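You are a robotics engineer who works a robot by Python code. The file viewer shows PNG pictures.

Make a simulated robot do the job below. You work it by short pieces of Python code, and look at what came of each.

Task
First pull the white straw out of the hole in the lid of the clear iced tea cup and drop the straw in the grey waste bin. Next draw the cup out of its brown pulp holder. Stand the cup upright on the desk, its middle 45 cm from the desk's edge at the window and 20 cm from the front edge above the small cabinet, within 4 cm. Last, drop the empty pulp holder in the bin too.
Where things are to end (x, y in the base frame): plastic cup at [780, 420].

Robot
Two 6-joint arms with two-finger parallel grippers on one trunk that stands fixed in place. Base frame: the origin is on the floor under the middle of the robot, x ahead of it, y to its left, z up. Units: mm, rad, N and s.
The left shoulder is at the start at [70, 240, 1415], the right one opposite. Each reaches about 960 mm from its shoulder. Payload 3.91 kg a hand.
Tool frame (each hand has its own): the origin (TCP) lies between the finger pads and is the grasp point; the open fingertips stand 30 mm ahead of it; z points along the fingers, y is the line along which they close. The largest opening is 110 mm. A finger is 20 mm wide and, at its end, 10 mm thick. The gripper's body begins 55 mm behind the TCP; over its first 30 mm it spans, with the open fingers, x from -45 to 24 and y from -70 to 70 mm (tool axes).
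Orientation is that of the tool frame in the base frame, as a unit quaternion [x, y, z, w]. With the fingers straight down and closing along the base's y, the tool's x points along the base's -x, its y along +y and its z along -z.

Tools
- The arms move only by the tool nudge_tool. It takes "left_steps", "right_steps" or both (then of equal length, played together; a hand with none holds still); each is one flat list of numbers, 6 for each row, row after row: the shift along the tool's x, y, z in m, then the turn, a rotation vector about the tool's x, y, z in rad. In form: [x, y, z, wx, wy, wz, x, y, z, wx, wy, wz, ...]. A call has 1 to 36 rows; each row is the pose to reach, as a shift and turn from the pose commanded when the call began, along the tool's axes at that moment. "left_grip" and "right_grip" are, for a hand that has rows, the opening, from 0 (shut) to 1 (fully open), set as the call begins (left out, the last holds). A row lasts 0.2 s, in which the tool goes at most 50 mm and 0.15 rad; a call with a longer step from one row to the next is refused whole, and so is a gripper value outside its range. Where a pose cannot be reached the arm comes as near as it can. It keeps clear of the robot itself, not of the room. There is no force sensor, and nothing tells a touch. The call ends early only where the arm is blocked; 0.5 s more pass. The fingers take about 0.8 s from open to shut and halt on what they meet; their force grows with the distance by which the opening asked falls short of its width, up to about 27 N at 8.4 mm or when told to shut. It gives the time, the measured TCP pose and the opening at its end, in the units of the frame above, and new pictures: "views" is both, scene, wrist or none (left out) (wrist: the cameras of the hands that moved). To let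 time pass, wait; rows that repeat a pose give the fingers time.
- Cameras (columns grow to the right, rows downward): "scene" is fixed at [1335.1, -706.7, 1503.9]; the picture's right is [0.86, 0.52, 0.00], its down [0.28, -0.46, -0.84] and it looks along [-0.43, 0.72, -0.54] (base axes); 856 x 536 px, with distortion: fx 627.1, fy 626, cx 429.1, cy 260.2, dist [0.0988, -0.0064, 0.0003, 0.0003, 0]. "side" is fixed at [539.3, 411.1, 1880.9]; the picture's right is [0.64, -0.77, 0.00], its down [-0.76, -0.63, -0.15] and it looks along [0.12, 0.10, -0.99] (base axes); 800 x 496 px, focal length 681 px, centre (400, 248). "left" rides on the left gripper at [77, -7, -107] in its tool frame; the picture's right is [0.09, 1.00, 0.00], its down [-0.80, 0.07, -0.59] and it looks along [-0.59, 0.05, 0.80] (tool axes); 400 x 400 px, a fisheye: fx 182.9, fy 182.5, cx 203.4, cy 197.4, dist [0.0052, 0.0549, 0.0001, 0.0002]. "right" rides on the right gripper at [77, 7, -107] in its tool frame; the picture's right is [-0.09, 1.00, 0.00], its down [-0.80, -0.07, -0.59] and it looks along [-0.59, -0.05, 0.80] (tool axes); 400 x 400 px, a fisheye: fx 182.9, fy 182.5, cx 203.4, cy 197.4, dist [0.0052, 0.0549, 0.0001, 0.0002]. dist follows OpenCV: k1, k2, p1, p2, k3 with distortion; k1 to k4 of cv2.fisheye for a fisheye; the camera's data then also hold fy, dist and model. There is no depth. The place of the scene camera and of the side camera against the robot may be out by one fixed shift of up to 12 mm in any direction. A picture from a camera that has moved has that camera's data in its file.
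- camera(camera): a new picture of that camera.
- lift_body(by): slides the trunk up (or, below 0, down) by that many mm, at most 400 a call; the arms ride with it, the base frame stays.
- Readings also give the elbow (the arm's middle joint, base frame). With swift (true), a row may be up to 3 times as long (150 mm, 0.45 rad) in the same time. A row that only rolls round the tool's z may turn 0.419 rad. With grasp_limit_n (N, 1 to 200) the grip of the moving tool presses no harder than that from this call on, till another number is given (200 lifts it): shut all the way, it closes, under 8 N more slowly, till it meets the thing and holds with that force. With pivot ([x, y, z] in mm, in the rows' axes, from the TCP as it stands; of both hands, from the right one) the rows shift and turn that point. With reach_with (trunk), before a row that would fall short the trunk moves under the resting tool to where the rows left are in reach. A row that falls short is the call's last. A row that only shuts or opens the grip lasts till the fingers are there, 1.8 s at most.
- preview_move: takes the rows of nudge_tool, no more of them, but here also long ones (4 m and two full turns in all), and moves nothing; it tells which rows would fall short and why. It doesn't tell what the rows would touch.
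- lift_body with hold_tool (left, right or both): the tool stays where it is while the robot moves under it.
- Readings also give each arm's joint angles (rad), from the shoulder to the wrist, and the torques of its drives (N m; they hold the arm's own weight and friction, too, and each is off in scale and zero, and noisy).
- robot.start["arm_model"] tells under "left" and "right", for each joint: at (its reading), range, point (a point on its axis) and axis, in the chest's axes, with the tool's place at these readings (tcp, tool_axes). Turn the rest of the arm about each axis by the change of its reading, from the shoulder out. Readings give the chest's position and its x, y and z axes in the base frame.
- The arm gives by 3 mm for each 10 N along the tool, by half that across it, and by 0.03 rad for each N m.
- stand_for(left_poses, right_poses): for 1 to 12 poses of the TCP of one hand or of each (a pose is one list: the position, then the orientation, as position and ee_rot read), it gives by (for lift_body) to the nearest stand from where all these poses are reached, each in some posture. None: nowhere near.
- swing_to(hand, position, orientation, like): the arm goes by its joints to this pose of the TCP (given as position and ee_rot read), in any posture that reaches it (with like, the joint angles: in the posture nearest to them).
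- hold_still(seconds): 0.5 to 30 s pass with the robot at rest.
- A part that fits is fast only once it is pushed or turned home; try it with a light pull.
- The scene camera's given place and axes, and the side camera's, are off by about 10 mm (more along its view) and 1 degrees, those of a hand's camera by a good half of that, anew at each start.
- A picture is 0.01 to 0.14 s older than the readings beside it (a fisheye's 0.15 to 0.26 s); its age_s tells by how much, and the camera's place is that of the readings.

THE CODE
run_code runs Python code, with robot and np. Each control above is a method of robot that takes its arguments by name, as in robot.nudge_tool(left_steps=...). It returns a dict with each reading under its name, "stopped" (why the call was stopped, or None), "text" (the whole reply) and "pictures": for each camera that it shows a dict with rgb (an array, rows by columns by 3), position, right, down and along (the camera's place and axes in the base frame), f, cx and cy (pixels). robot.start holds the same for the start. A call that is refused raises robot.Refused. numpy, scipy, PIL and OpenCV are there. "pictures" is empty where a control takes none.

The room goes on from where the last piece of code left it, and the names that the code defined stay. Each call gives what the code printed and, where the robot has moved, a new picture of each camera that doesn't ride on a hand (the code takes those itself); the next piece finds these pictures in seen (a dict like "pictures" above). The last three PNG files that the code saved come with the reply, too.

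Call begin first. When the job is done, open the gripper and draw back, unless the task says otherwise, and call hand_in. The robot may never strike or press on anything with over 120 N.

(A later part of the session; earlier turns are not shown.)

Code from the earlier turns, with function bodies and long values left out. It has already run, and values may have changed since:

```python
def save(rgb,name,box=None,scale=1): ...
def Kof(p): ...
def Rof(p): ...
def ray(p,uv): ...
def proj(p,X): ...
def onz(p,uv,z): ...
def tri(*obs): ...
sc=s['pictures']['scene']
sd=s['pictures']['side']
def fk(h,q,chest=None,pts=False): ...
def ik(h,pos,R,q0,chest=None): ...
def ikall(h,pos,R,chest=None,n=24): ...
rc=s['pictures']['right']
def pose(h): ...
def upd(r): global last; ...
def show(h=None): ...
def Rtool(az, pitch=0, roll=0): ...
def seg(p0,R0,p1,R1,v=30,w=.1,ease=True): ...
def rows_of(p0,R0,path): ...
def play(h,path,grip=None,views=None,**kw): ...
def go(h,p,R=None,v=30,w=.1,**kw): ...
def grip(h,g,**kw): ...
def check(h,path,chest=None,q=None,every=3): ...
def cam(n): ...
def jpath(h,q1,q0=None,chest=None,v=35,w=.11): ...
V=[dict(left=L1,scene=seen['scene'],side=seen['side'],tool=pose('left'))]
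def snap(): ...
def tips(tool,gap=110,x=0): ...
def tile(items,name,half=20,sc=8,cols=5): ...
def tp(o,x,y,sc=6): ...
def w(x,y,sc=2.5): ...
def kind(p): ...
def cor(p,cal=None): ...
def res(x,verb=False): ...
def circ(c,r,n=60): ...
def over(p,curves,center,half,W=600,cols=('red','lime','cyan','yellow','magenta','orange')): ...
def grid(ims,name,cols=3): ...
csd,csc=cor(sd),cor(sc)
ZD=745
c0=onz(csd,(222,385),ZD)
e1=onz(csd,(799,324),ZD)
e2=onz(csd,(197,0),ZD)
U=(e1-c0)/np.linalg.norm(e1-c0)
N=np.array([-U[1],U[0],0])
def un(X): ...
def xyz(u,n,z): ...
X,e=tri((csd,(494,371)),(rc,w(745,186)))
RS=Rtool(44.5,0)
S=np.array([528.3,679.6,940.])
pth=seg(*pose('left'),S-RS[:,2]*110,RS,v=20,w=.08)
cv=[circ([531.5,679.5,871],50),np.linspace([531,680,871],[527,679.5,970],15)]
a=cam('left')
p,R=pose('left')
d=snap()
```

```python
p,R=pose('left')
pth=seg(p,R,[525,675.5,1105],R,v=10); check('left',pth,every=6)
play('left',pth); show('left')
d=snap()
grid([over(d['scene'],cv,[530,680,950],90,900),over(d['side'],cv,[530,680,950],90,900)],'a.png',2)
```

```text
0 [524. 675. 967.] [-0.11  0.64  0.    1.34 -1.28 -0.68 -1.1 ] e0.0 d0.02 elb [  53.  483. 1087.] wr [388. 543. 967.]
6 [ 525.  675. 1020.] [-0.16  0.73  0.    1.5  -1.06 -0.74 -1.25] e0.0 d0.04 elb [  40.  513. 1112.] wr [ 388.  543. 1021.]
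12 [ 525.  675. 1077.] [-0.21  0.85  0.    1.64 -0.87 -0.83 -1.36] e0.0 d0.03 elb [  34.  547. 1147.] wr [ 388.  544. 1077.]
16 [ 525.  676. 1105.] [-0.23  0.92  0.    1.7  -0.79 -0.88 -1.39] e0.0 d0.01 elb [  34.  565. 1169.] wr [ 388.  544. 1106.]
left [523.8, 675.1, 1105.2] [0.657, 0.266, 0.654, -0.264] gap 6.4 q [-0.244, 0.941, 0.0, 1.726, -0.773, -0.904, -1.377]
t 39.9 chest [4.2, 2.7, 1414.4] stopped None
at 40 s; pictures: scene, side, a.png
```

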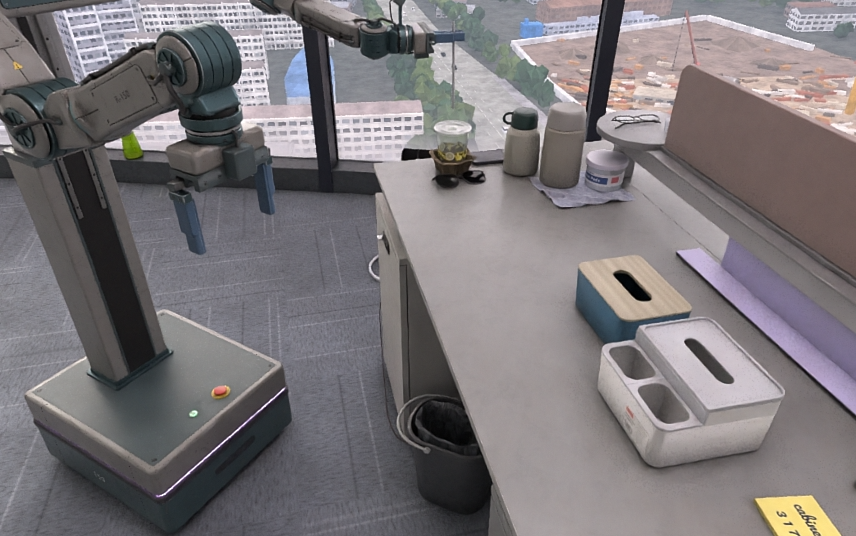

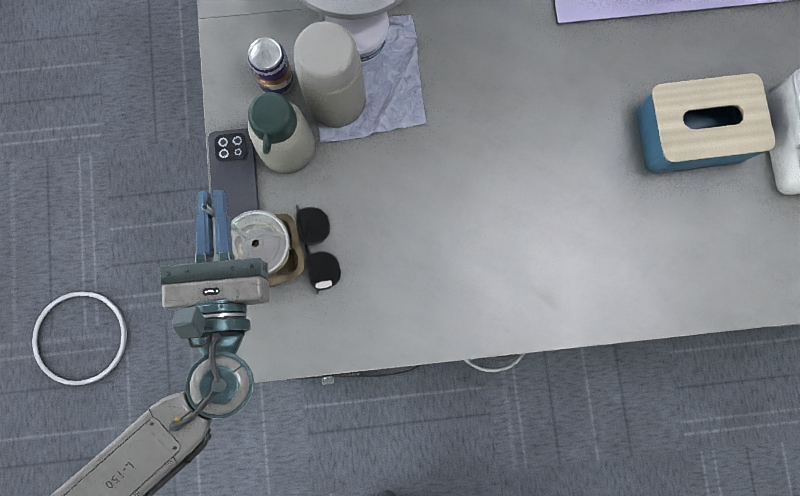

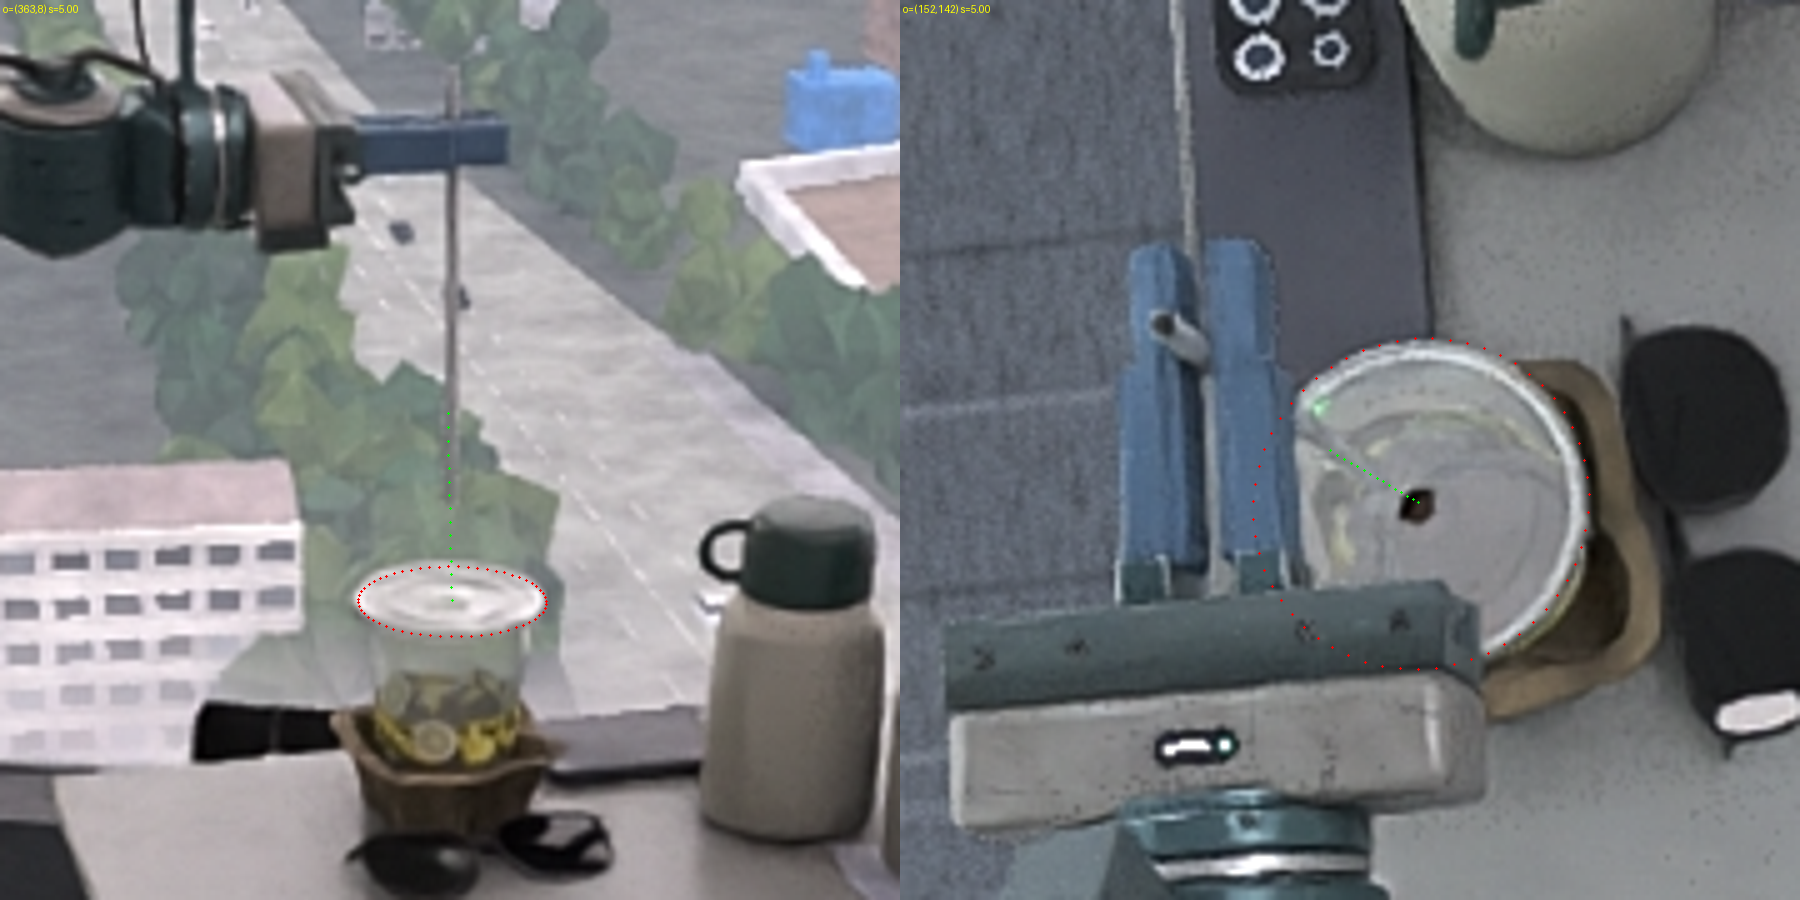

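```python
p,R=pose('left')
pth=seg(p,R,[470,480,1100],Rtool(35,0),v=30); 
pth+=seg(*pth[-1],[520,180,1020],Rtool(20,0),v=30)
q=check('left',pth,every=4)
print(un([520,180,1020]))
p2=seg(np.array([520,180,540.]),Rtool(20,0),[760,287,500],Rtool(30,0))
check('left',p2,chest=[4,2,934],q=q)
play('left',pth); show()
d=snap(); save(d['left']['rgb'],'a.png',None,2.5)
```

```text
0 [ 521.  667. 1105.] [-0.24  0.92  0.    1.73 -0.79 -0.9  -1.39] e0.0 d0.02 elb [  30.  565. 1169.] wr [ 384.  536. 1106.]
4 [ 493.  564. 1102.] [-0.33  0.77  0.    1.96 -0.87 -0.95 -1.52] e0.0 d0.06 elb [  -5.  527. 1132.] wr [ 345.  444. 1103.]
8 [ 470.  480. 1100.] [-0.37  0.56  0.    2.1  -0.97 -0.89 -1.69] e0.0 d0.02 elb [ -35.  459. 1085.] wr [ 314.  371. 1100.]
12 [ 484.  398. 1078.] [-0.32  0.24  0.    2.09 -1.1  -0.68 -1.86] e0.0 d0.10 elb [ -35.  339. 1032.] wr [ 321.  301. 1078.]
16 [ 502.  289. 1049.] [-0.3  -0.12  0.    2.   -1.37 -0.42 -1.91] e0.0 d0.09 elb [ -29.  192. 1020.] wr [ 330.  208. 1049.]
20 [ 519.  188. 1022.] [-0.29 -0.38  0.    1.87 -1.96 -0.25 -1.54] e0.0 d0.15 elb [ -18.   90. 1044.] wr [ 341.  122. 1022.]
21 [ 520.  180. 1020.] [-0.29 -0.39  0.    1.85 -2.03 -0.24 -1.48] e0.0 d0.07 elb [ -17.   84. 1046.] wr [ 341.  115. 1020.]
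[ 444.  -154.9 1020. ]
0 [528. 184. 539.] [-0.26 -0.37  0.    1.84 -1.97 -0.26 -1.53] e0.0 d0.06 elb [ -9.  90. 561.] wr [350. 118. 539.]
3 [600. 216. 527.] [-0.07 -0.25  0.    1.66 -1.76 -0.39 -1.63] e0.0 d0.07 elb [ 65. 137. 538.] wr [425. 141. 527.]
6 [680. 251. 513.] [ 0.15 -0.15  0.    1.41 -1.74 -0.49 -1.54] e0.0 d0.09 elb [151. 178. 538.] wr [510. 166. 513.]
9 [752. 283. 501.] [ 0.35 -0.09  0.    1.11 -1.82 -0.57 -1.37] e0.0 d0.09 elb [231. 205. 559.] wr [587. 189. 501.]
10 [760. 287. 500.] [ 0.38 -0.08  0.    1.07 -1.83 -0.57 -1.35] e0.0 d0.04 elb [241. 207. 563.] wr [595. 192. 500.]
STOP None 78.12304397551337 t: 45.4
left_position: [508.5, 255.0, 1038.6]
left_ee_rot: [0.691, 0.145, 0.693, -0.147]
left_finger_gap: 6.4
left_joint angles: [-0.295, -0.213, 0.0, 1.967, -1.531, -0.346, -1.833]
left_joint torques: [5.3, -3.08, 0.39, 8.87, -0.36, 0.26, -0.16]
left_elbow: [-26.0, 152.4, 1026.8]
left hand out of reach, approached as far as the arm can: row 19 (row 19: the arm would meet the robot's body; short b
Traceback (most recent call last):
  File "code16", line 8, in <module>
    play('left',pth); show()
    ~~~~^^^^^^^^^^^^
  File "code4", line 36, in play
    print('STOP',r['stopped'],e,r['text'][:400]); raise RuntimeError('short')
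                                                  ^^^^^^^^^^^^^^^^^^^^^^^^^^^
RuntimeError: short
at 45 s; pictures: scene, side
```

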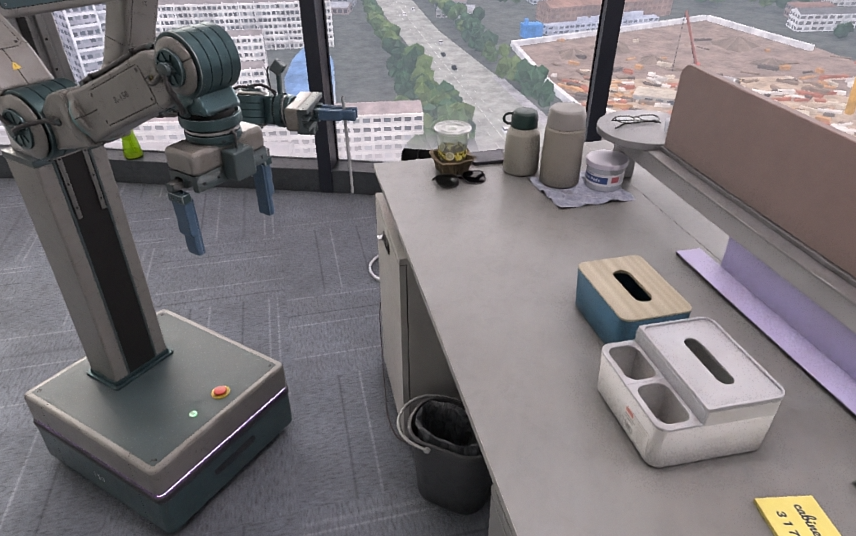

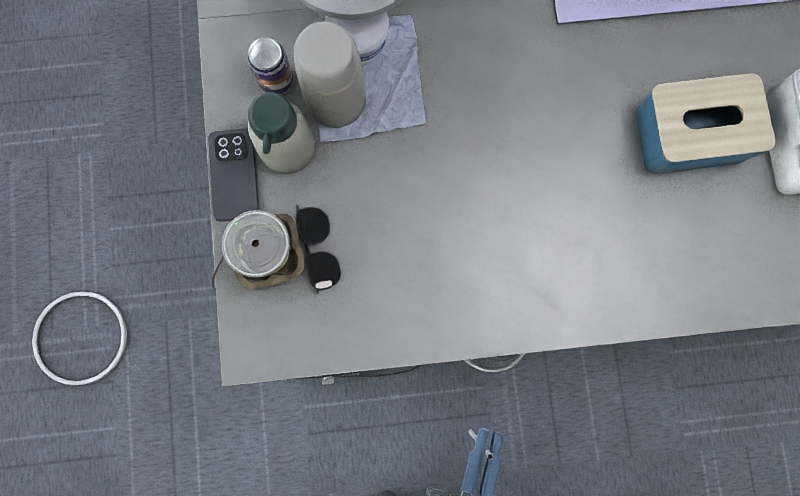

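```python
print(un(pose('left')[0]),un(pose('right')[0]))
go('left',[505,235,1040],Rtool(12,0),v=15,w=.07); show('left')
r=upd(robot.lift_body(by=-250)); show()
d=snap(); save(d['left']['rgb'],'a.png',None,2.5)
```

```text
[ 382.4 -110.5 1038.6] [ 886.9 -303.5 1102.2]
left [507.3, 237.4, 1040.8] [0.703, 0.076, 0.703, -0.077] gap 6.4 q [-0.33, -0.161, 0.0, 2.007, -1.133, -0.18, -2.171]
t 46.7 chest [3.2, -0.1, 1414.9] stopped None
left [504.4, 236.7, 791.2] [0.704, 0.077, 0.702, -0.079] gap 6.4 q [-0.33, -0.162, 0.0, 2.002, -1.161, -0.178, -2.145]
right [724.4, -241.4, 853.2] [0.0, 1.0, -0.001, 0.001] gap 110.0 q [0.84, 0.0, 0.0, 1.178, -0.002, -2.014, 0.0]
t 50.3 chest [3.7, 0.6, 1166.7] stopped None
at 51 s; pictures: scene, side, a.png
```

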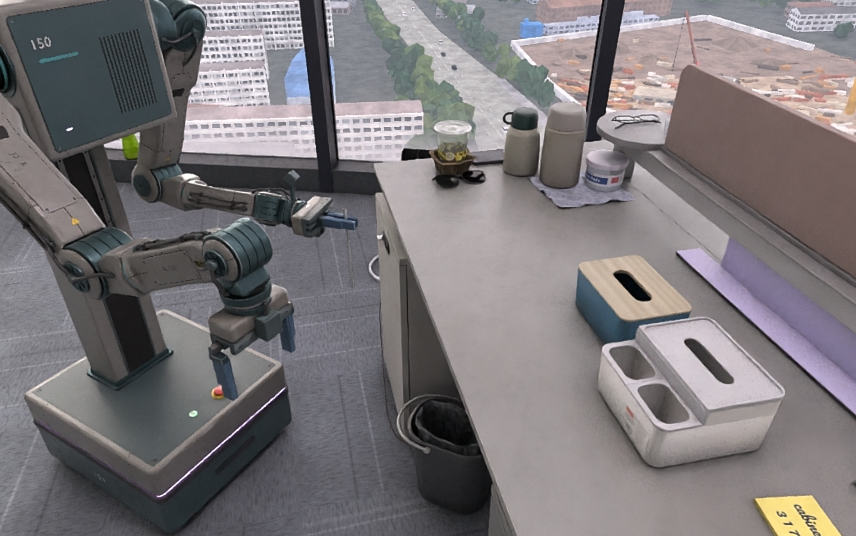

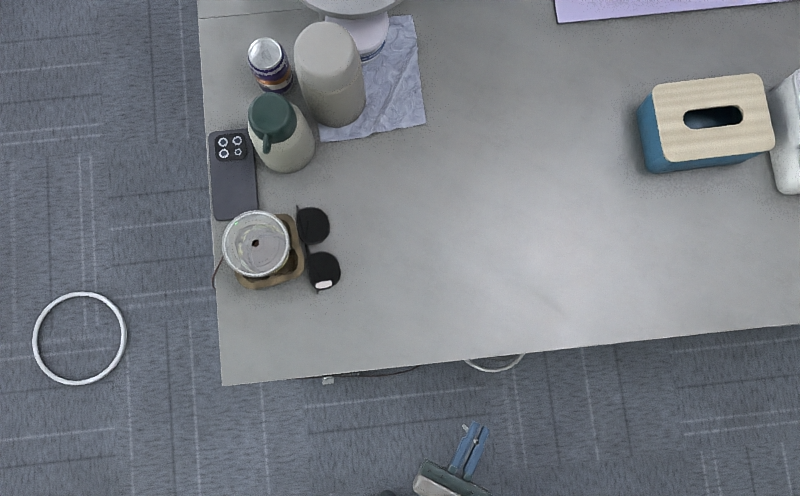

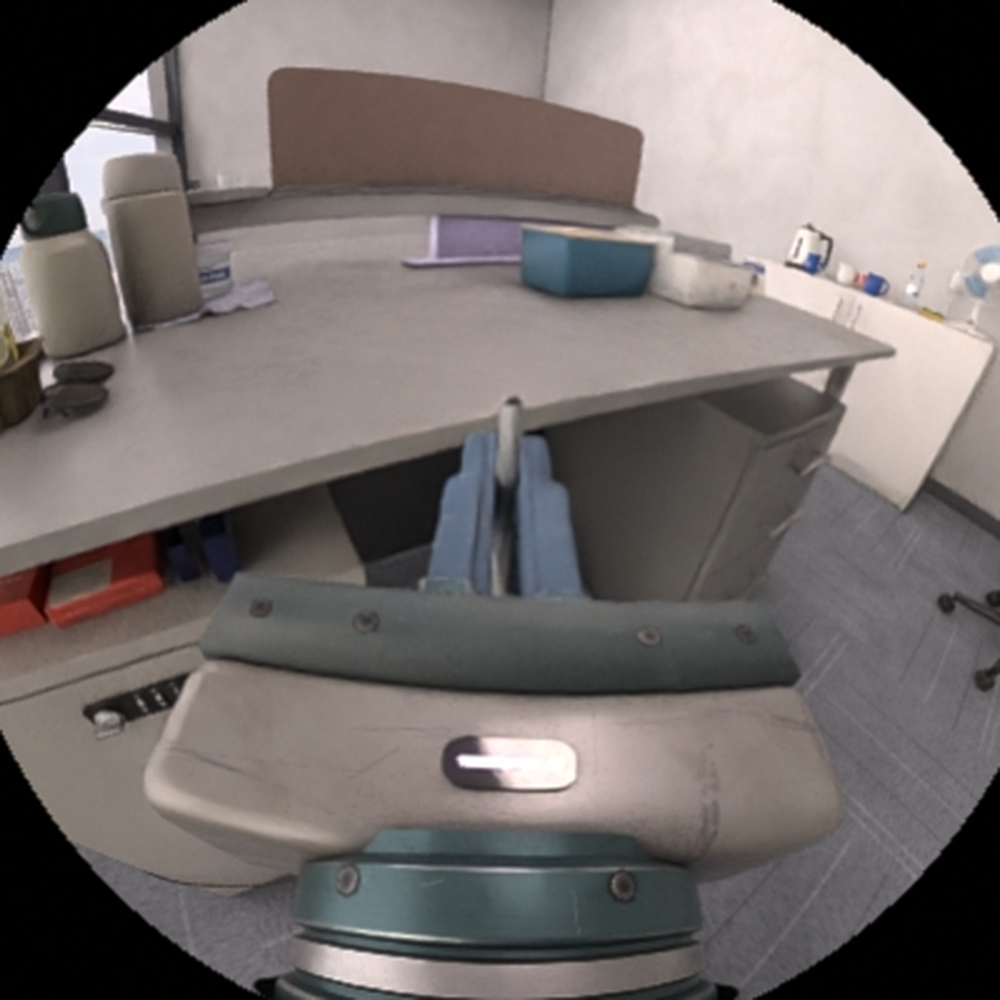

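```python
r=upd(robot.lift_body(by=-240)); show()
pth=seg(*pose('left'),[560,215,500],Rtool(14,40),v=20,w=.08); check('left',pth)
def prev(h,path):
    r=robot.preview_move(**{h+'_steps':rows_of(*pose(h),path[:36])}); print(r['text'][:600])
prev('left',pth)
Rr1=cam('right'); save(Rr1['rgb'],'b.png',None,2.5)
```

```text
left [505.7, 236.4, 550.0] [0.704, 0.076, 0.702, -0.077] gap 6.4 q [-0.326, -0.161, 0.0, 2.0, -1.155, -0.18, -2.149]
right [724.3, -241.2, 612.7] [0.0, 1.0, -0.001, 0.001] gap 110.0 q [0.841, 0.0, 0.0, 1.173, -0.002, -2.011, 0.0]
t 54.5 chest [1.8, 0.3, 927.6] stopped None
0 [508. 236. 548.] [-0.32 -0.15  0.    1.99 -1.04 -0.2  -2.25] e0.0 d0.11 elb [-38. 175. 537.] wr [322. 195. 553.]
3 [524. 229. 533.] [-0.26 -0.18  0.    2.01 -0.52 -0.44 -2.79] e0.0 d0.11 elb [-13. 164. 533.] wr [344. 188. 577.]
6 [542. 222. 517.] [-0.16 -0.2   0.    2.   -0.4  -0.74 -2.92] e0.0 d0.10 elb [ 25. 157. 529.] wr [377. 183. 602.]
9 [558. 216. 502.] [-0.06 -0.2   0.    1.95 -0.36 -1.01 -2.95] e0.0 d0.07 elb [ 67. 158. 526.] wr [414. 180. 620.]
10 [560. 215. 500.] [-0.04 -0.2   0.    1.94 -0.36 -1.03 -2.95] e0.0 d0.03 elb [ 72. 158. 526.] wr [419. 180. 622.]
every row is in reach
at 54 s; pictures: scene, side, b.png
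```

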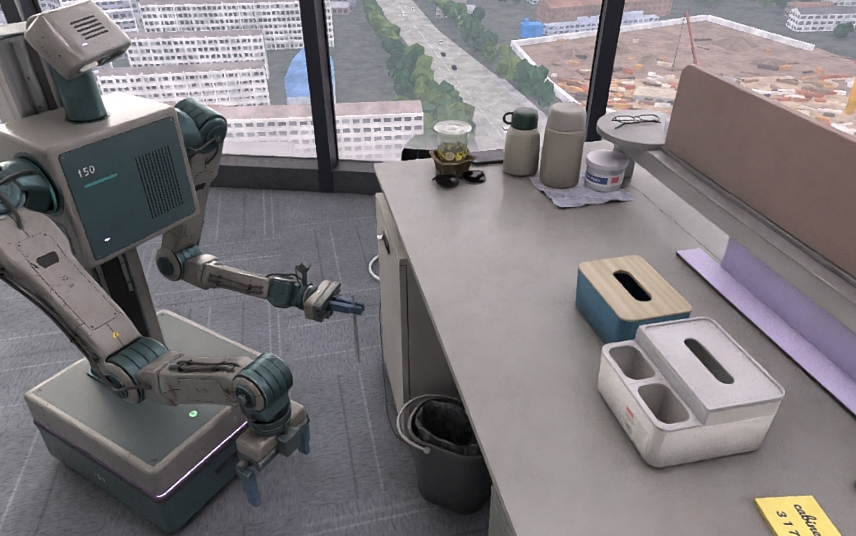

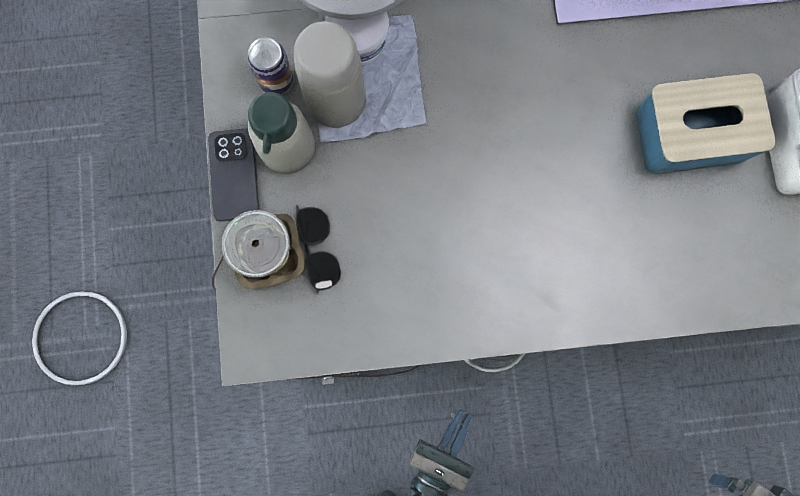

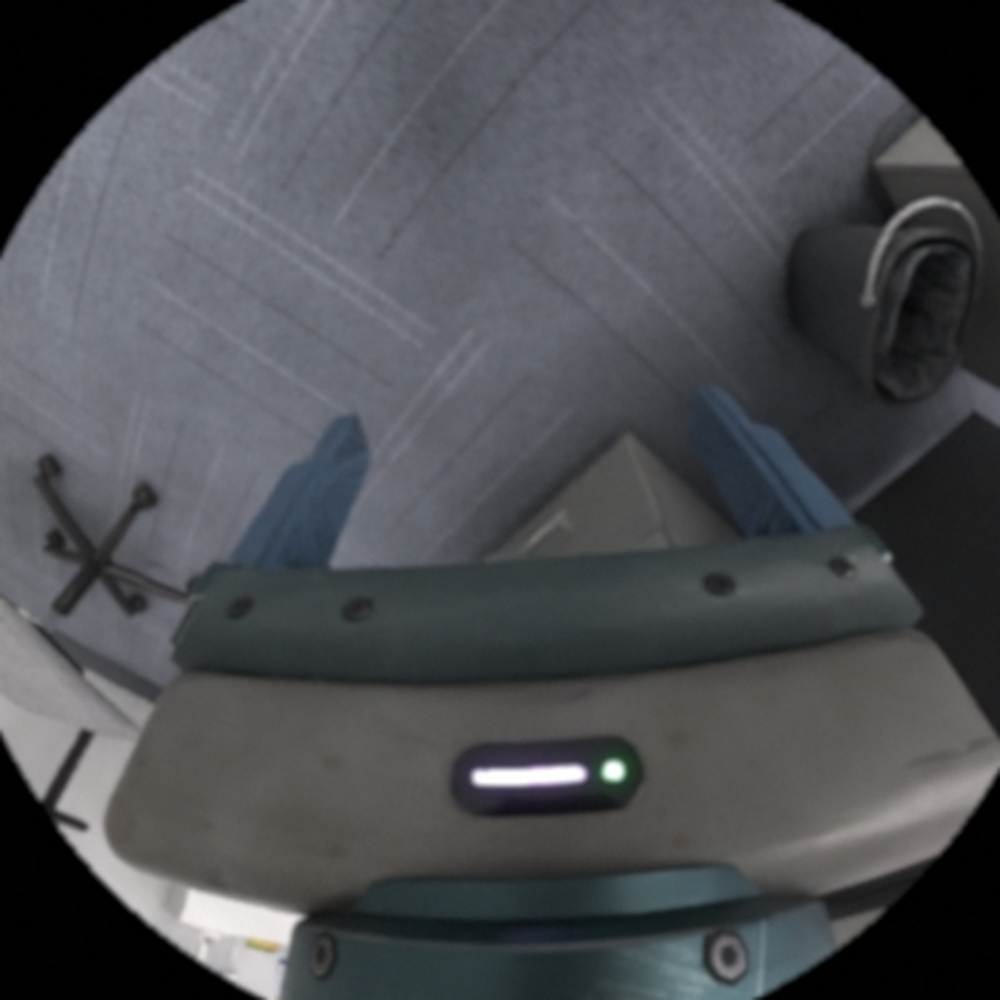

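```python
go('left',[600,215,480],Rtool(22,42),v=20,w=.08); show('left')
d=snap(); B1=d['left']
def gam(rgb,g=.55): return (255*(rgb/255.)**g).astype(np.uint8)
save(gam(B1['rgb']),'a.png',None,2.5)
```

```text
STOP None 57.201660815049735 t: 56.3
left_position: [554.1, 224.1, 512.9]
left_ee_rot: [0.819, 0.128, 0.554, -0.079]
left_finger_gap: 6.4
left_joint angles: [-0.152, -0.227, 0.0, 1.95, -0.562, -0.634, -2.775]
left_joint torques: [8.99, -4.47, 0.57, 8.87, -0.22, 0.83, -0.17]
left_elbow: [28.6, 150.8, 527.7]
left hand out of reach, approached as far as the arm can: row 7 (row 7: the arm would meet the robot's body; short by 9.0
Traceback (most recent call last):
  File "code19", line 1, in <module>
    go('left',[600,215,480],Rtool(22,42),v=20,w=.08); show('left')
    ~~^^^^^^^^^^^^^^^^^^^^^^^^^^^^^^^^^^^^^^^^^^^^^^
  File "code4", line 39, in go
    p0,R0=pose(h); return play(h,seg(p0,R0,p,R0 if R is None else R,v,w),**kw)
                          ~~~~^^^^^^^^^^^^^^^^^^^^^^^^^^^^^^^^^^^^^^^^^^^^^^^^
  File "code4", line 36, in play
    print('STOP',r['stopped'],e,r['text'][:400]); raise RuntimeError('short')
                                                  ^^^^^^^^^^^^^^^^^^^^^^^^^^^
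RuntimeError: short
at 56 s; pictures: scene, side
```

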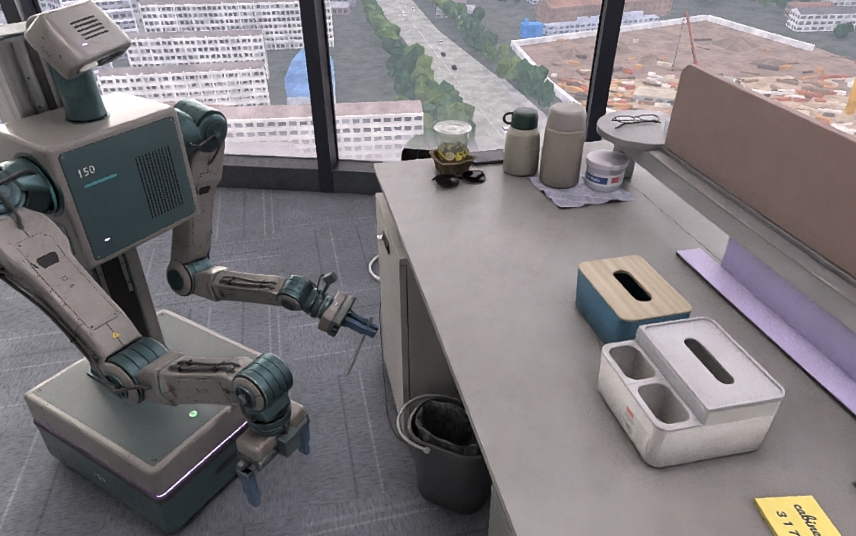

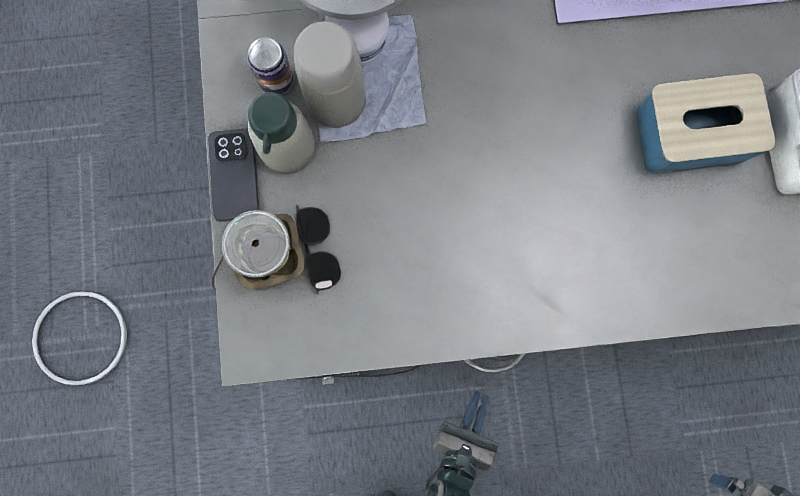

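```python
def ok(h,path):
    p0,R0=pose(h)
    step=max(1,int(np.ceil(len(path)/35)))
    pp=path[::step]+([path[-1]] if step>1 else [])
    t=robot.preview_move(**{h+'_steps':rows_of(p0,R0,pp[:36])})['text']
    if 'every row is in reach' not in t: print('PREVIEW',t[:700]); return False
    return True
def sgo(h,p,R=None,v=25,w=.08,**kw):
    p0,R0=pose(h); pth=seg(p0,R0,p,R0 if R is None else R,v,w)
    if not ok(h,pth): raise RuntimeError('preview')
    return play(h,pth,**kw)
def gam(rgb,g=.55): return (255*(rgb/255.)**g).astype(np.uint8)
sgo('left',[640,245,470],Rtool(20,42),v=20); show('left')
d=snap(); B1=d['left']
save(gam(B1['rgb']),'a.png',None,2.5)
```

```text
left [640.0, 246.6, 471.5] [0.899, 0.159, 0.401, -0.069] gap 6.4 q [0.154, -0.108, 0.0, 1.676, -0.398, -1.033, -2.759]
t 58.3 chest [2.8, -0.1, 925.3] stopped None
at 59 s; pictures: scene, side, a.png
```

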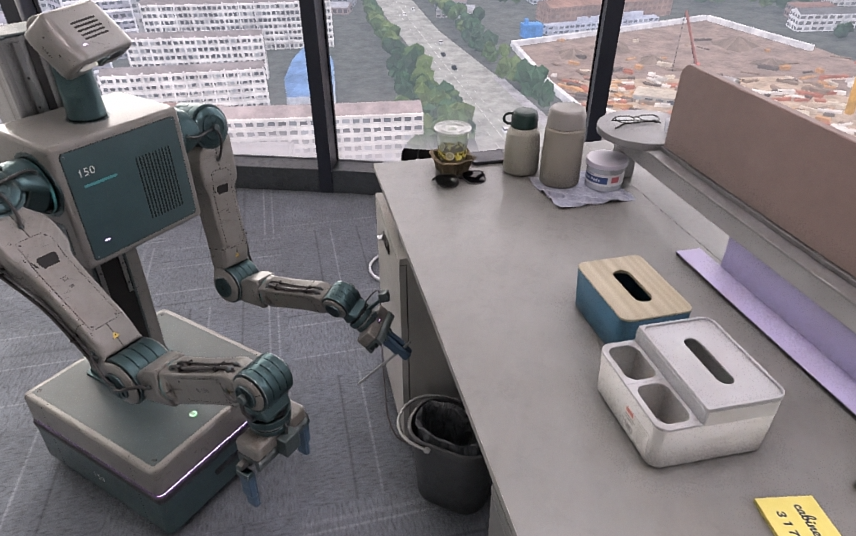

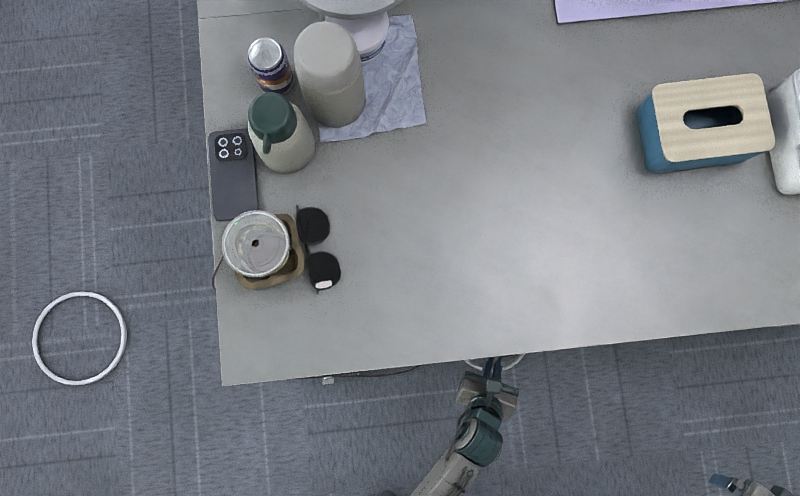

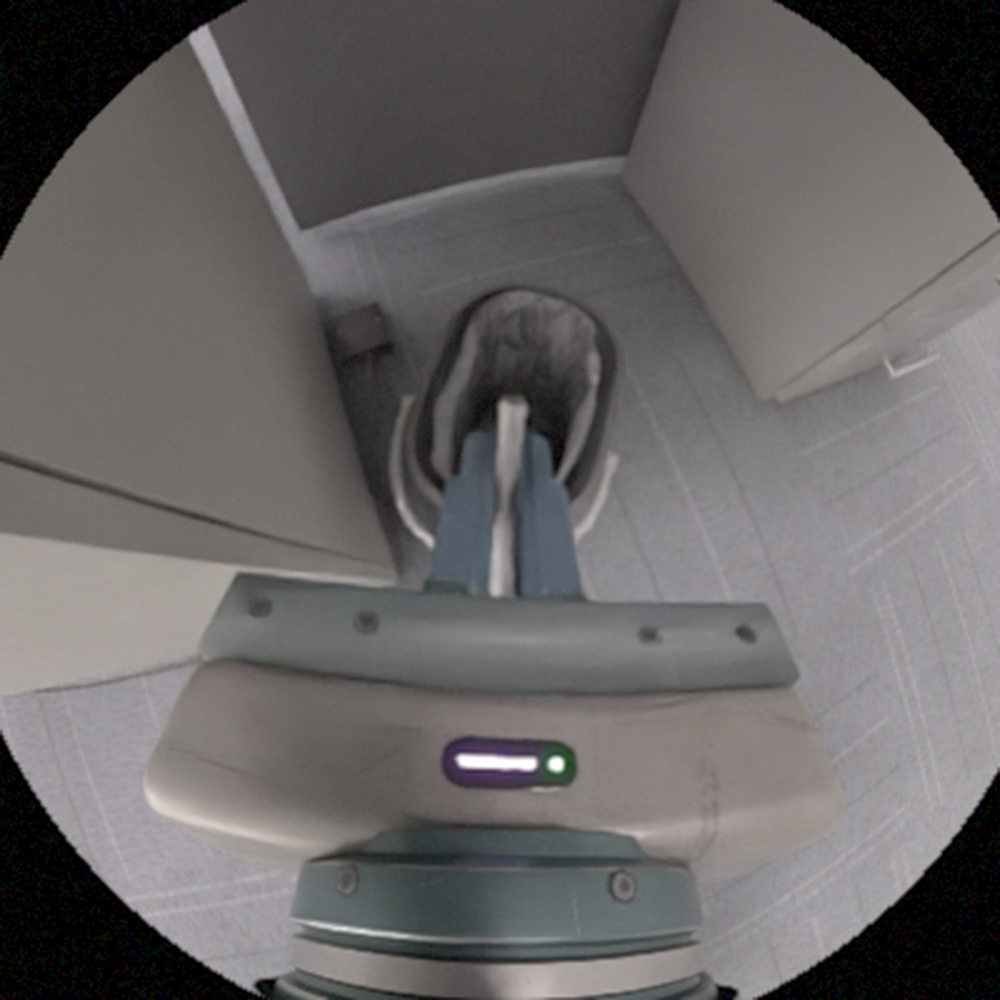

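```python
cB=cor(B1)
print('pivot R',tri((cB,w(613,459)),(csc,(340+433/5-.5,340+552/5-.5)),(Rr1,w(868,299))))
print('pivot R2',tri((cB,w(613,459)),(csc,(340+433/5-.5,340+552/5-.5))))
print('pivot L',onz(cB,w(407,399),225))
for z in (240,260):
    print(z,[tuple(onz(cB,w(*uv),z)[:2].round()) for uv in [(520,292),(475,315),(450,380),(435,450),(445,480),(565,485),(590,420),(600,360),(580,310)]])
    print('  scene',[tuple(onz(csc,(340+a/5-.5,340+b/5-.5),z)[:2].round()) for a,b in [(385,400),(400,440),(470,490),(600,530),(690,527),(450,305),(540,318),(620,355)]])
def oval(c,a,b,az,z,n=80,e=2.6):
    t=np.linspace(0,2*np.pi,n); X=np.c_[a*np.sign(np.cos(t))*abs(np.cos(t))**(2/e),b*np.sign(np.sin(t))*abs(np.sin(t))**(2/e)]
    A=np.radians(az); X=X@np.array([[np.cos(A),np.sin(A)],[-np.sin(A),np.cos(A)]])+c; return np.c_[X,np.full(n,z)]
def G(p,g=.55): q=dict(p); q['rgb']=gam(p['rgb'],g); return q
cvb=[oval([752,282],108,68,12,258),oval([752,282],125,85,12,238)]
Cb=[752,282,240]
grid([over(G(B1),cvb,Cb,70),over(G(V[-1]['scene']),cvb,Cb,70),over(G(Rr1),cvb,Cb,50)],'a.png')
```

```text
pivot R (array([750.4, 183.3, 246.4]), [4.7, 4.3, 6.3])
pivot R2 (array([753.9, 181.5, 244.9]), [2.7, 2.7])
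pivot L [739.638 372.999 225.   ]
240 [(np.float64(882.0), np.float64(322.0)), (np.float64(839.0), np.float64(350.0)), (np.float64(766.0), np.float64(341.0)), (np.float64(702.0), np.float64(325.0)), (np.float64(682.0), np.float64(306.0)), (np.float64(719.0), np.float64(213.0)), (np.float64(783.0), np.float64(214.0)), (np.float64(844.0), np.float64(225.0)), (np.float64(889.0), np.float64(262.0))]
  scene [(np.float64(677.0), np.float64(253.0)), (np.float64(698.0), np.float64(235.0)), (np.float64(746.0), np.float64(225.0)), (np.float64(814.0), np.float64(238.0)), (np.float64(851.0), np.float64(263.0)), (np.float64(671.0), np.float64(328.0)), (np.float64(717.0), np.float64(345.0)), (np.float64(767.0), np.float64(344.0))]
260 [(np.float64(868.0), np.float64(318.0)), (np.float64(826.0), np.float64(344.0)), (np.float64(758.0), np.float64(336.0)), (np.float64(698.0), np.float64(320.0)), (np.float64(679.0), np.float64(302.0)), (np.float64(713.0), np.float64(214.0)), (np.float64(774.0), np.float64(215.0)), (np.float64(832.0), np.float64(226.0)), (np.float64(874.0), np.float64(261.0))]
  scene [(np.float64(687.0), np.float64(238.0)), (np.float64(708.0), np.float64(219.0)), (np.float64(755.0), np.float64(210.0)), (np.float64(822.0), np.float64(223.0)), (np.float64(859.0), np.float64(247.0)), (np.float64(681.0), np.float64(311.0)), (np.float64(727.0), np.float64(328.0)), (np.float64(775.0), np.float64(328.0))]
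at 59 s; pictures: a.png
```

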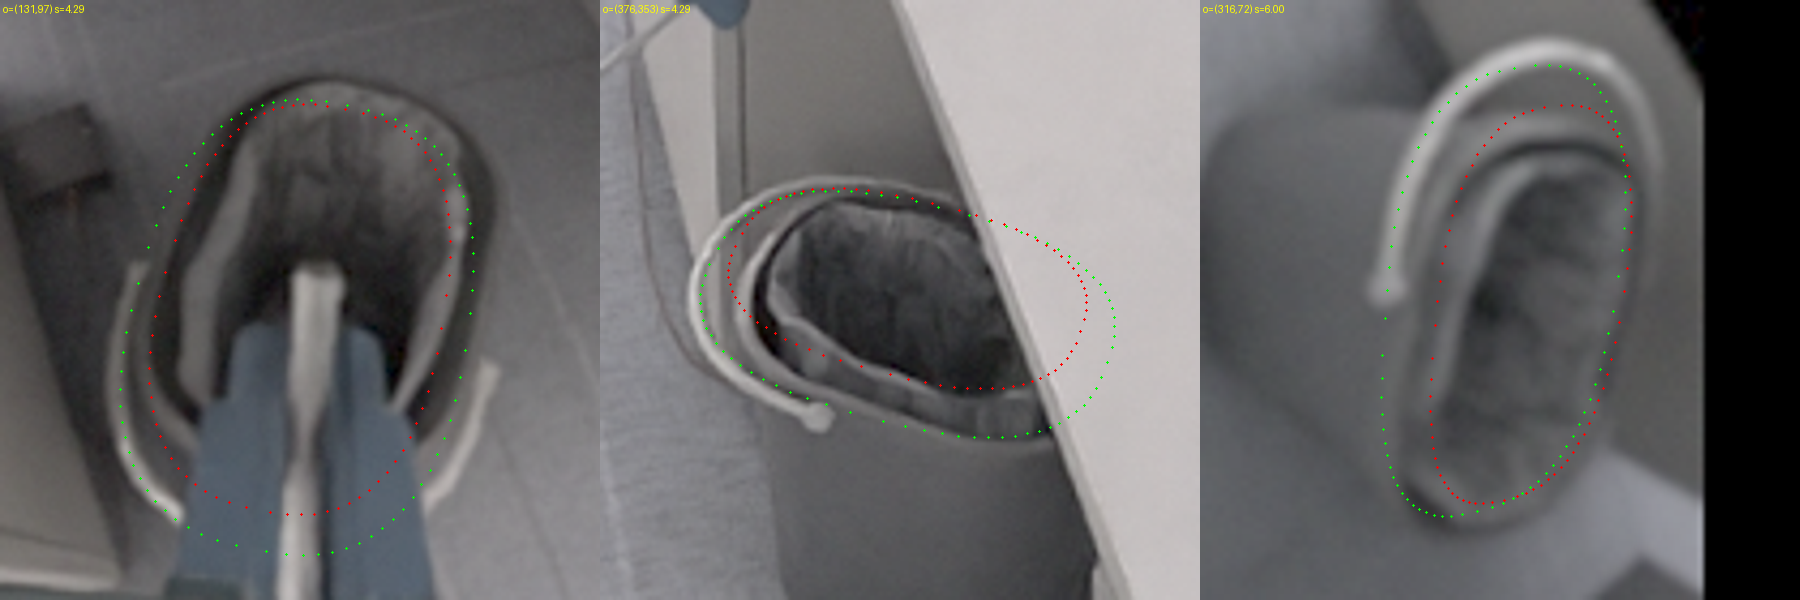

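```python
sgo('left',[690,255,530],Rtool(18,0),v=20); show('left')
sgo('left',[772,276,520],Rtool(16,0),v=20); show('left')
r=upd(robot.lift_body(by=-130)); show('left')
d=snap()
cvb=[oval([778,277],100,58,7,255)]
p,R=pose('left'); cvs=[np.linspace(p+R@[30,0,6],p+R@[-180,0,6],12)]
Rr=cam('right')
grid([over(G(d['scene']),cvb+cvs,[778,277,300],90,800),over(G(Rr),cvb+cvs,[778,277,300],70,800)],'a.png',2)
```

```text
left [690.9, 253.8, 529.8] [0.698, 0.109, 0.699, -0.108] gap 6.4 q [0.141, -0.096, 0.0, 1.503, -1.457, -0.323, -1.791]
t 61.6 chest [2.8, -0.1, 925.3] stopped None
left [771.2, 277.3, 518.6] [0.699, 0.101, 0.701, -0.102] gap 6.4 q [0.346, -0.031, 0.0, 1.206, -1.682, -0.298, -1.485]
t 63.6 chest [3.1, -0.0, 925.3] stopped None
left [770.1, 276.3, 390.2] [0.699, 0.101, 0.701, -0.101] gap 6.4 q [0.346, -0.031, 0.0, 1.213, -1.66, -0.298, -1.511]
t 65.7 chest [3.0, -0.1, 794.3] stopped None
at 66 s; pictures: scene, side, a.png
```

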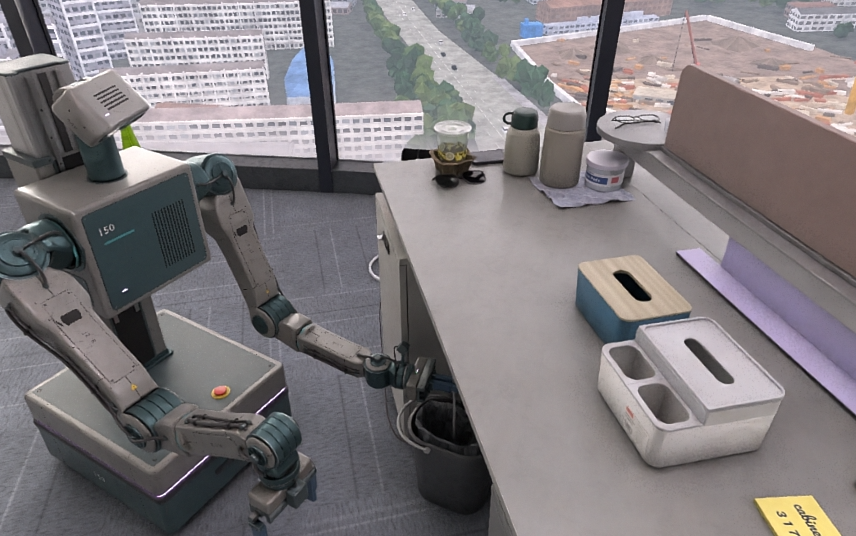

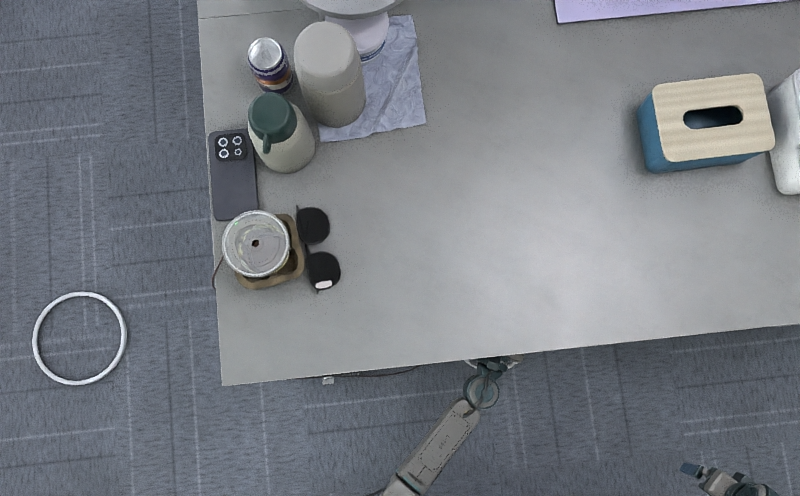

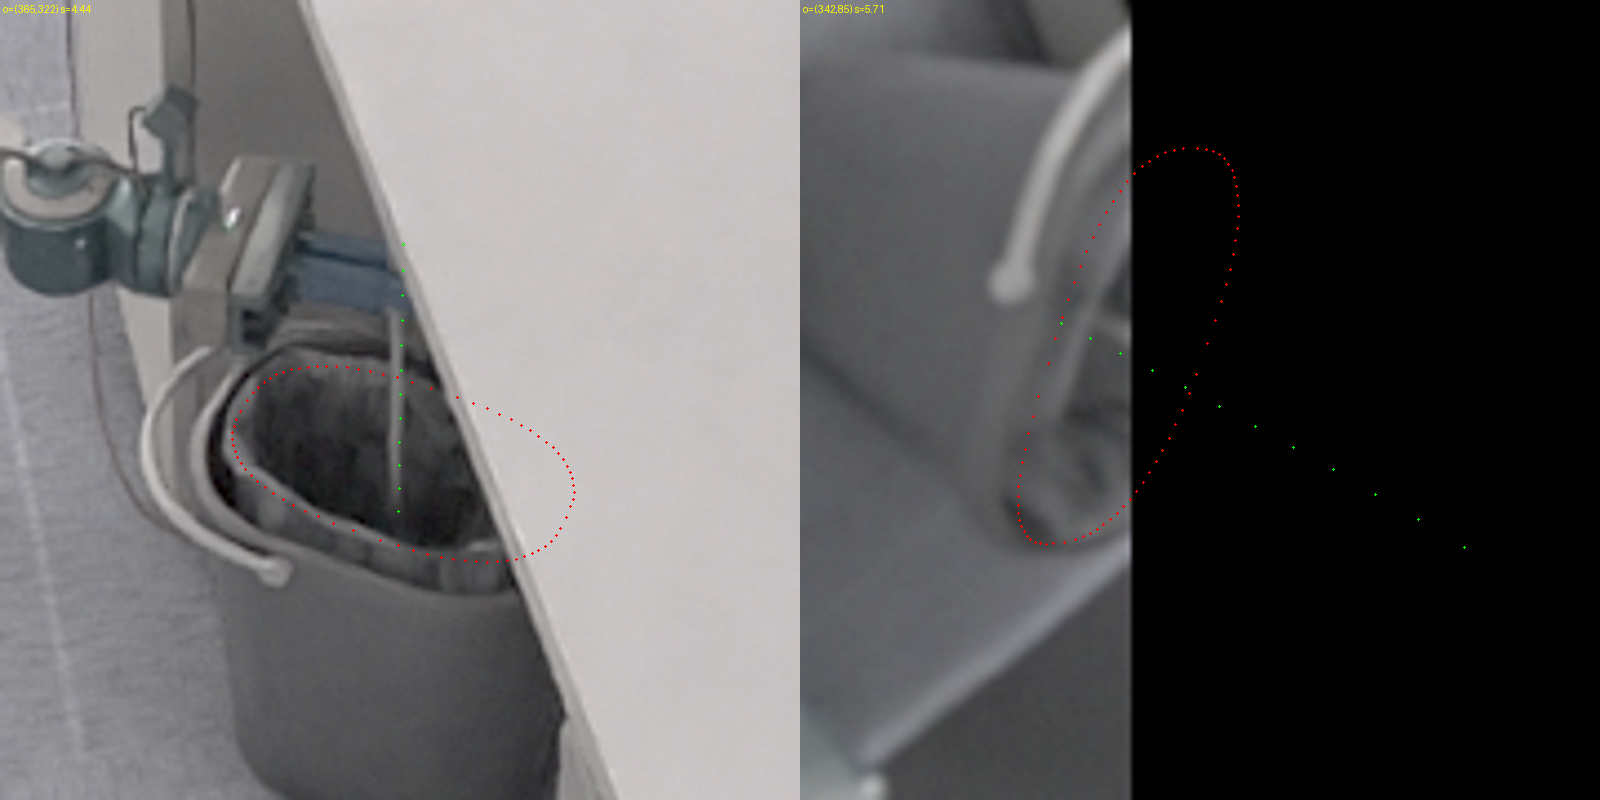

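```python
p,R=pose('left')
sgo('left',p+[0,0,-20],R,v=10)
grip('left',1.); robot.hold_still(seconds=1); show('left')
r=upd(robot.lift_body(by=60))
sgo('left',[735,268,420],Rtool(16,48),v=20); show('left')
d=snap(); B2=d['left']
save(gam(B2['rgb']),'a.png',(100,60,300,260),5)
```

```text
left [771.4, 276.1, 369.1] [0.7, 0.098, 0.7, -0.099] gap 110.1 q [0.351, -0.028, 0.0, 1.152, -1.831, -0.3, -1.328]
t 68.7 chest [3.1, -0.1, 794.3] stopped None
left [734.7, 268.2, 421.4] [0.925, 0.13, 0.352, -0.05] gap 110.1 q [0.429, -0.014, 0.0, 1.407, -0.22, -1.131, -2.841]
t 74.5 chest [3.7, 0.2, 855.3] stopped None
at 75 s; pictures: scene, side, a.png
```

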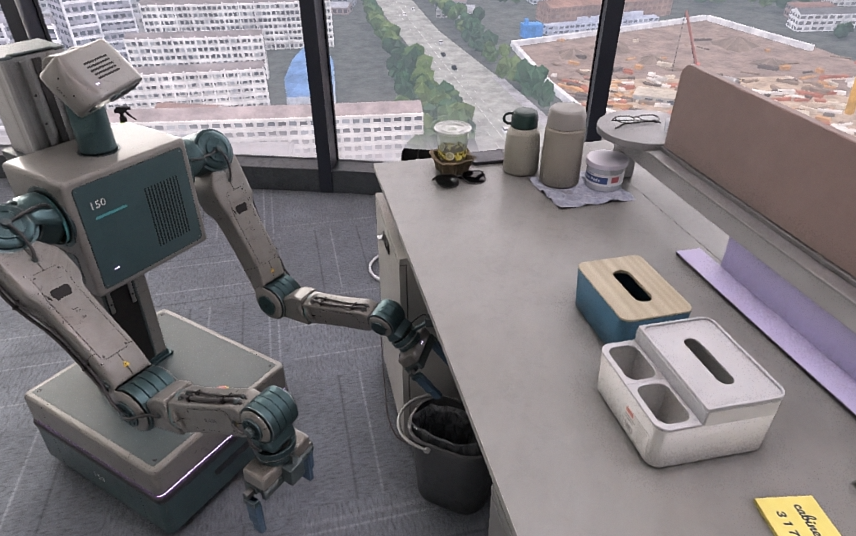

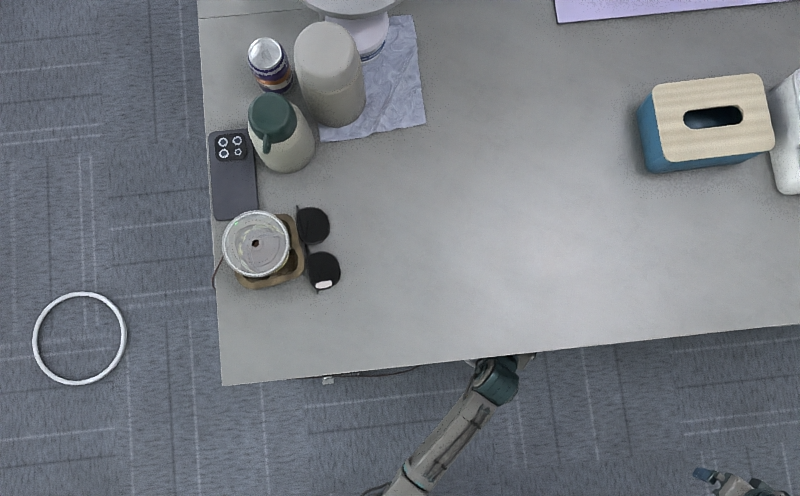

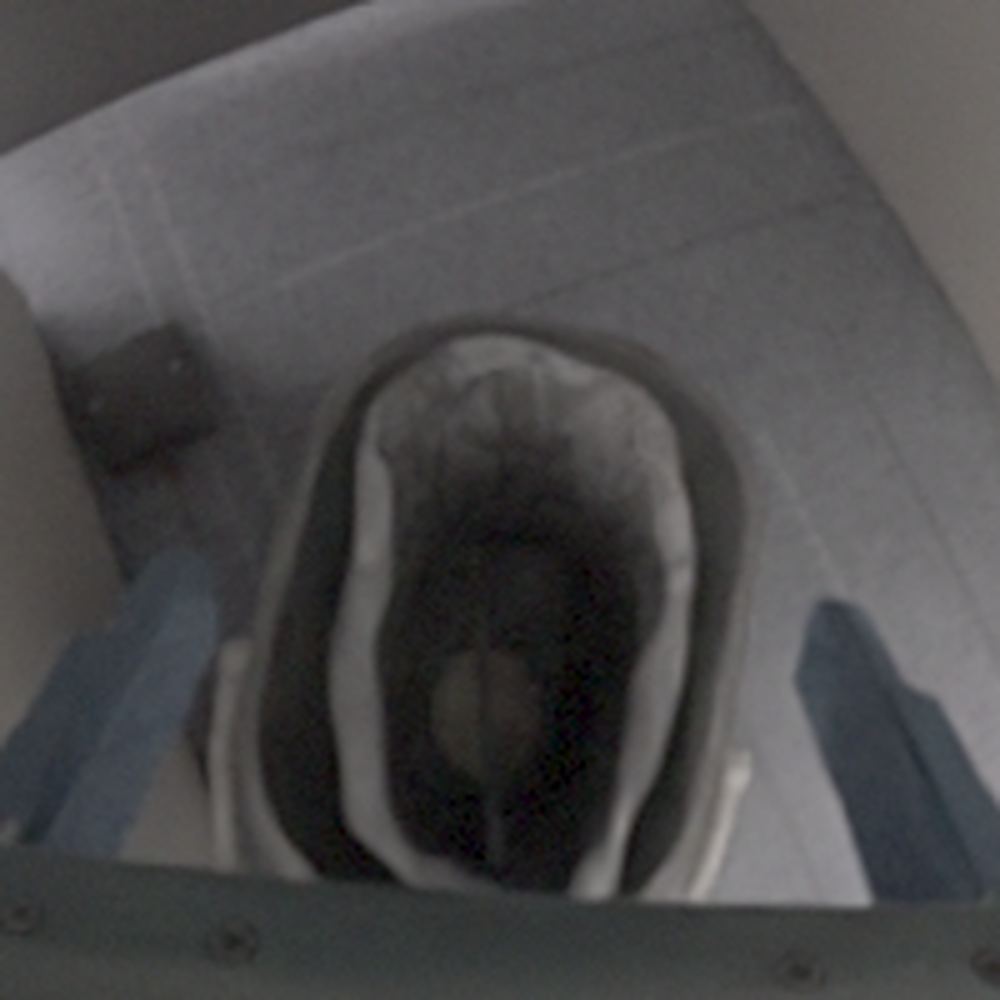

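```python
cB2=cor(B2)
def c5(a,b): return (100+a/5-.5,60+b/5-.5)
for nm,pts in [('inner',[(500,365),(392,470),(392,560),(380,650),(385,800),(440,860),(580,860),(620,760),(640,650),(665,570),(650,450),(590,385)]),('binrim',[(490,315),(310,490),(255,700),(290,860),(690,850),(735,620),(740,480),(660,360)])]:
    print(nm); print(np.array([onz(cB2,c5(*uv),255)[:2].round() for uv in pts]).T)
sgo('left',[790,280,400],Rtool(18,55),v=20); show('left')
ims=[cam('left') for i in range(4)]; B3=dict(ims[0]); B3['rgb']=np.mean([i['rgb'] for i in ims],0).astype(np.uint8)
save(gam(B3['rgb'],.45),'a.png',(100,60,300,260),5)
```

```text
inner
[[864. 812. 782. 751. 705. 692. 707. 744. 781. 811. 852. 868.]
 [311. 333. 321. 314. 295. 271. 227. 225. 231. 231. 250. 278.]]
binrim
[[882. 796. 721. 674. 722. 803. 853. 888.]
 [322. 358. 349. 319. 192. 202. 216. 257.]]
left [790.4, 282.6, 401.5] [0.941, 0.148, 0.302, -0.045] gap 110.1 q [0.618, 0.014, 0.0, 1.082, -0.182, -1.105, -2.801]
t 77.1 chest [3.9, 0.2, 855.4] stopped None
at 77 s; pictures: scene, side, a.png
```

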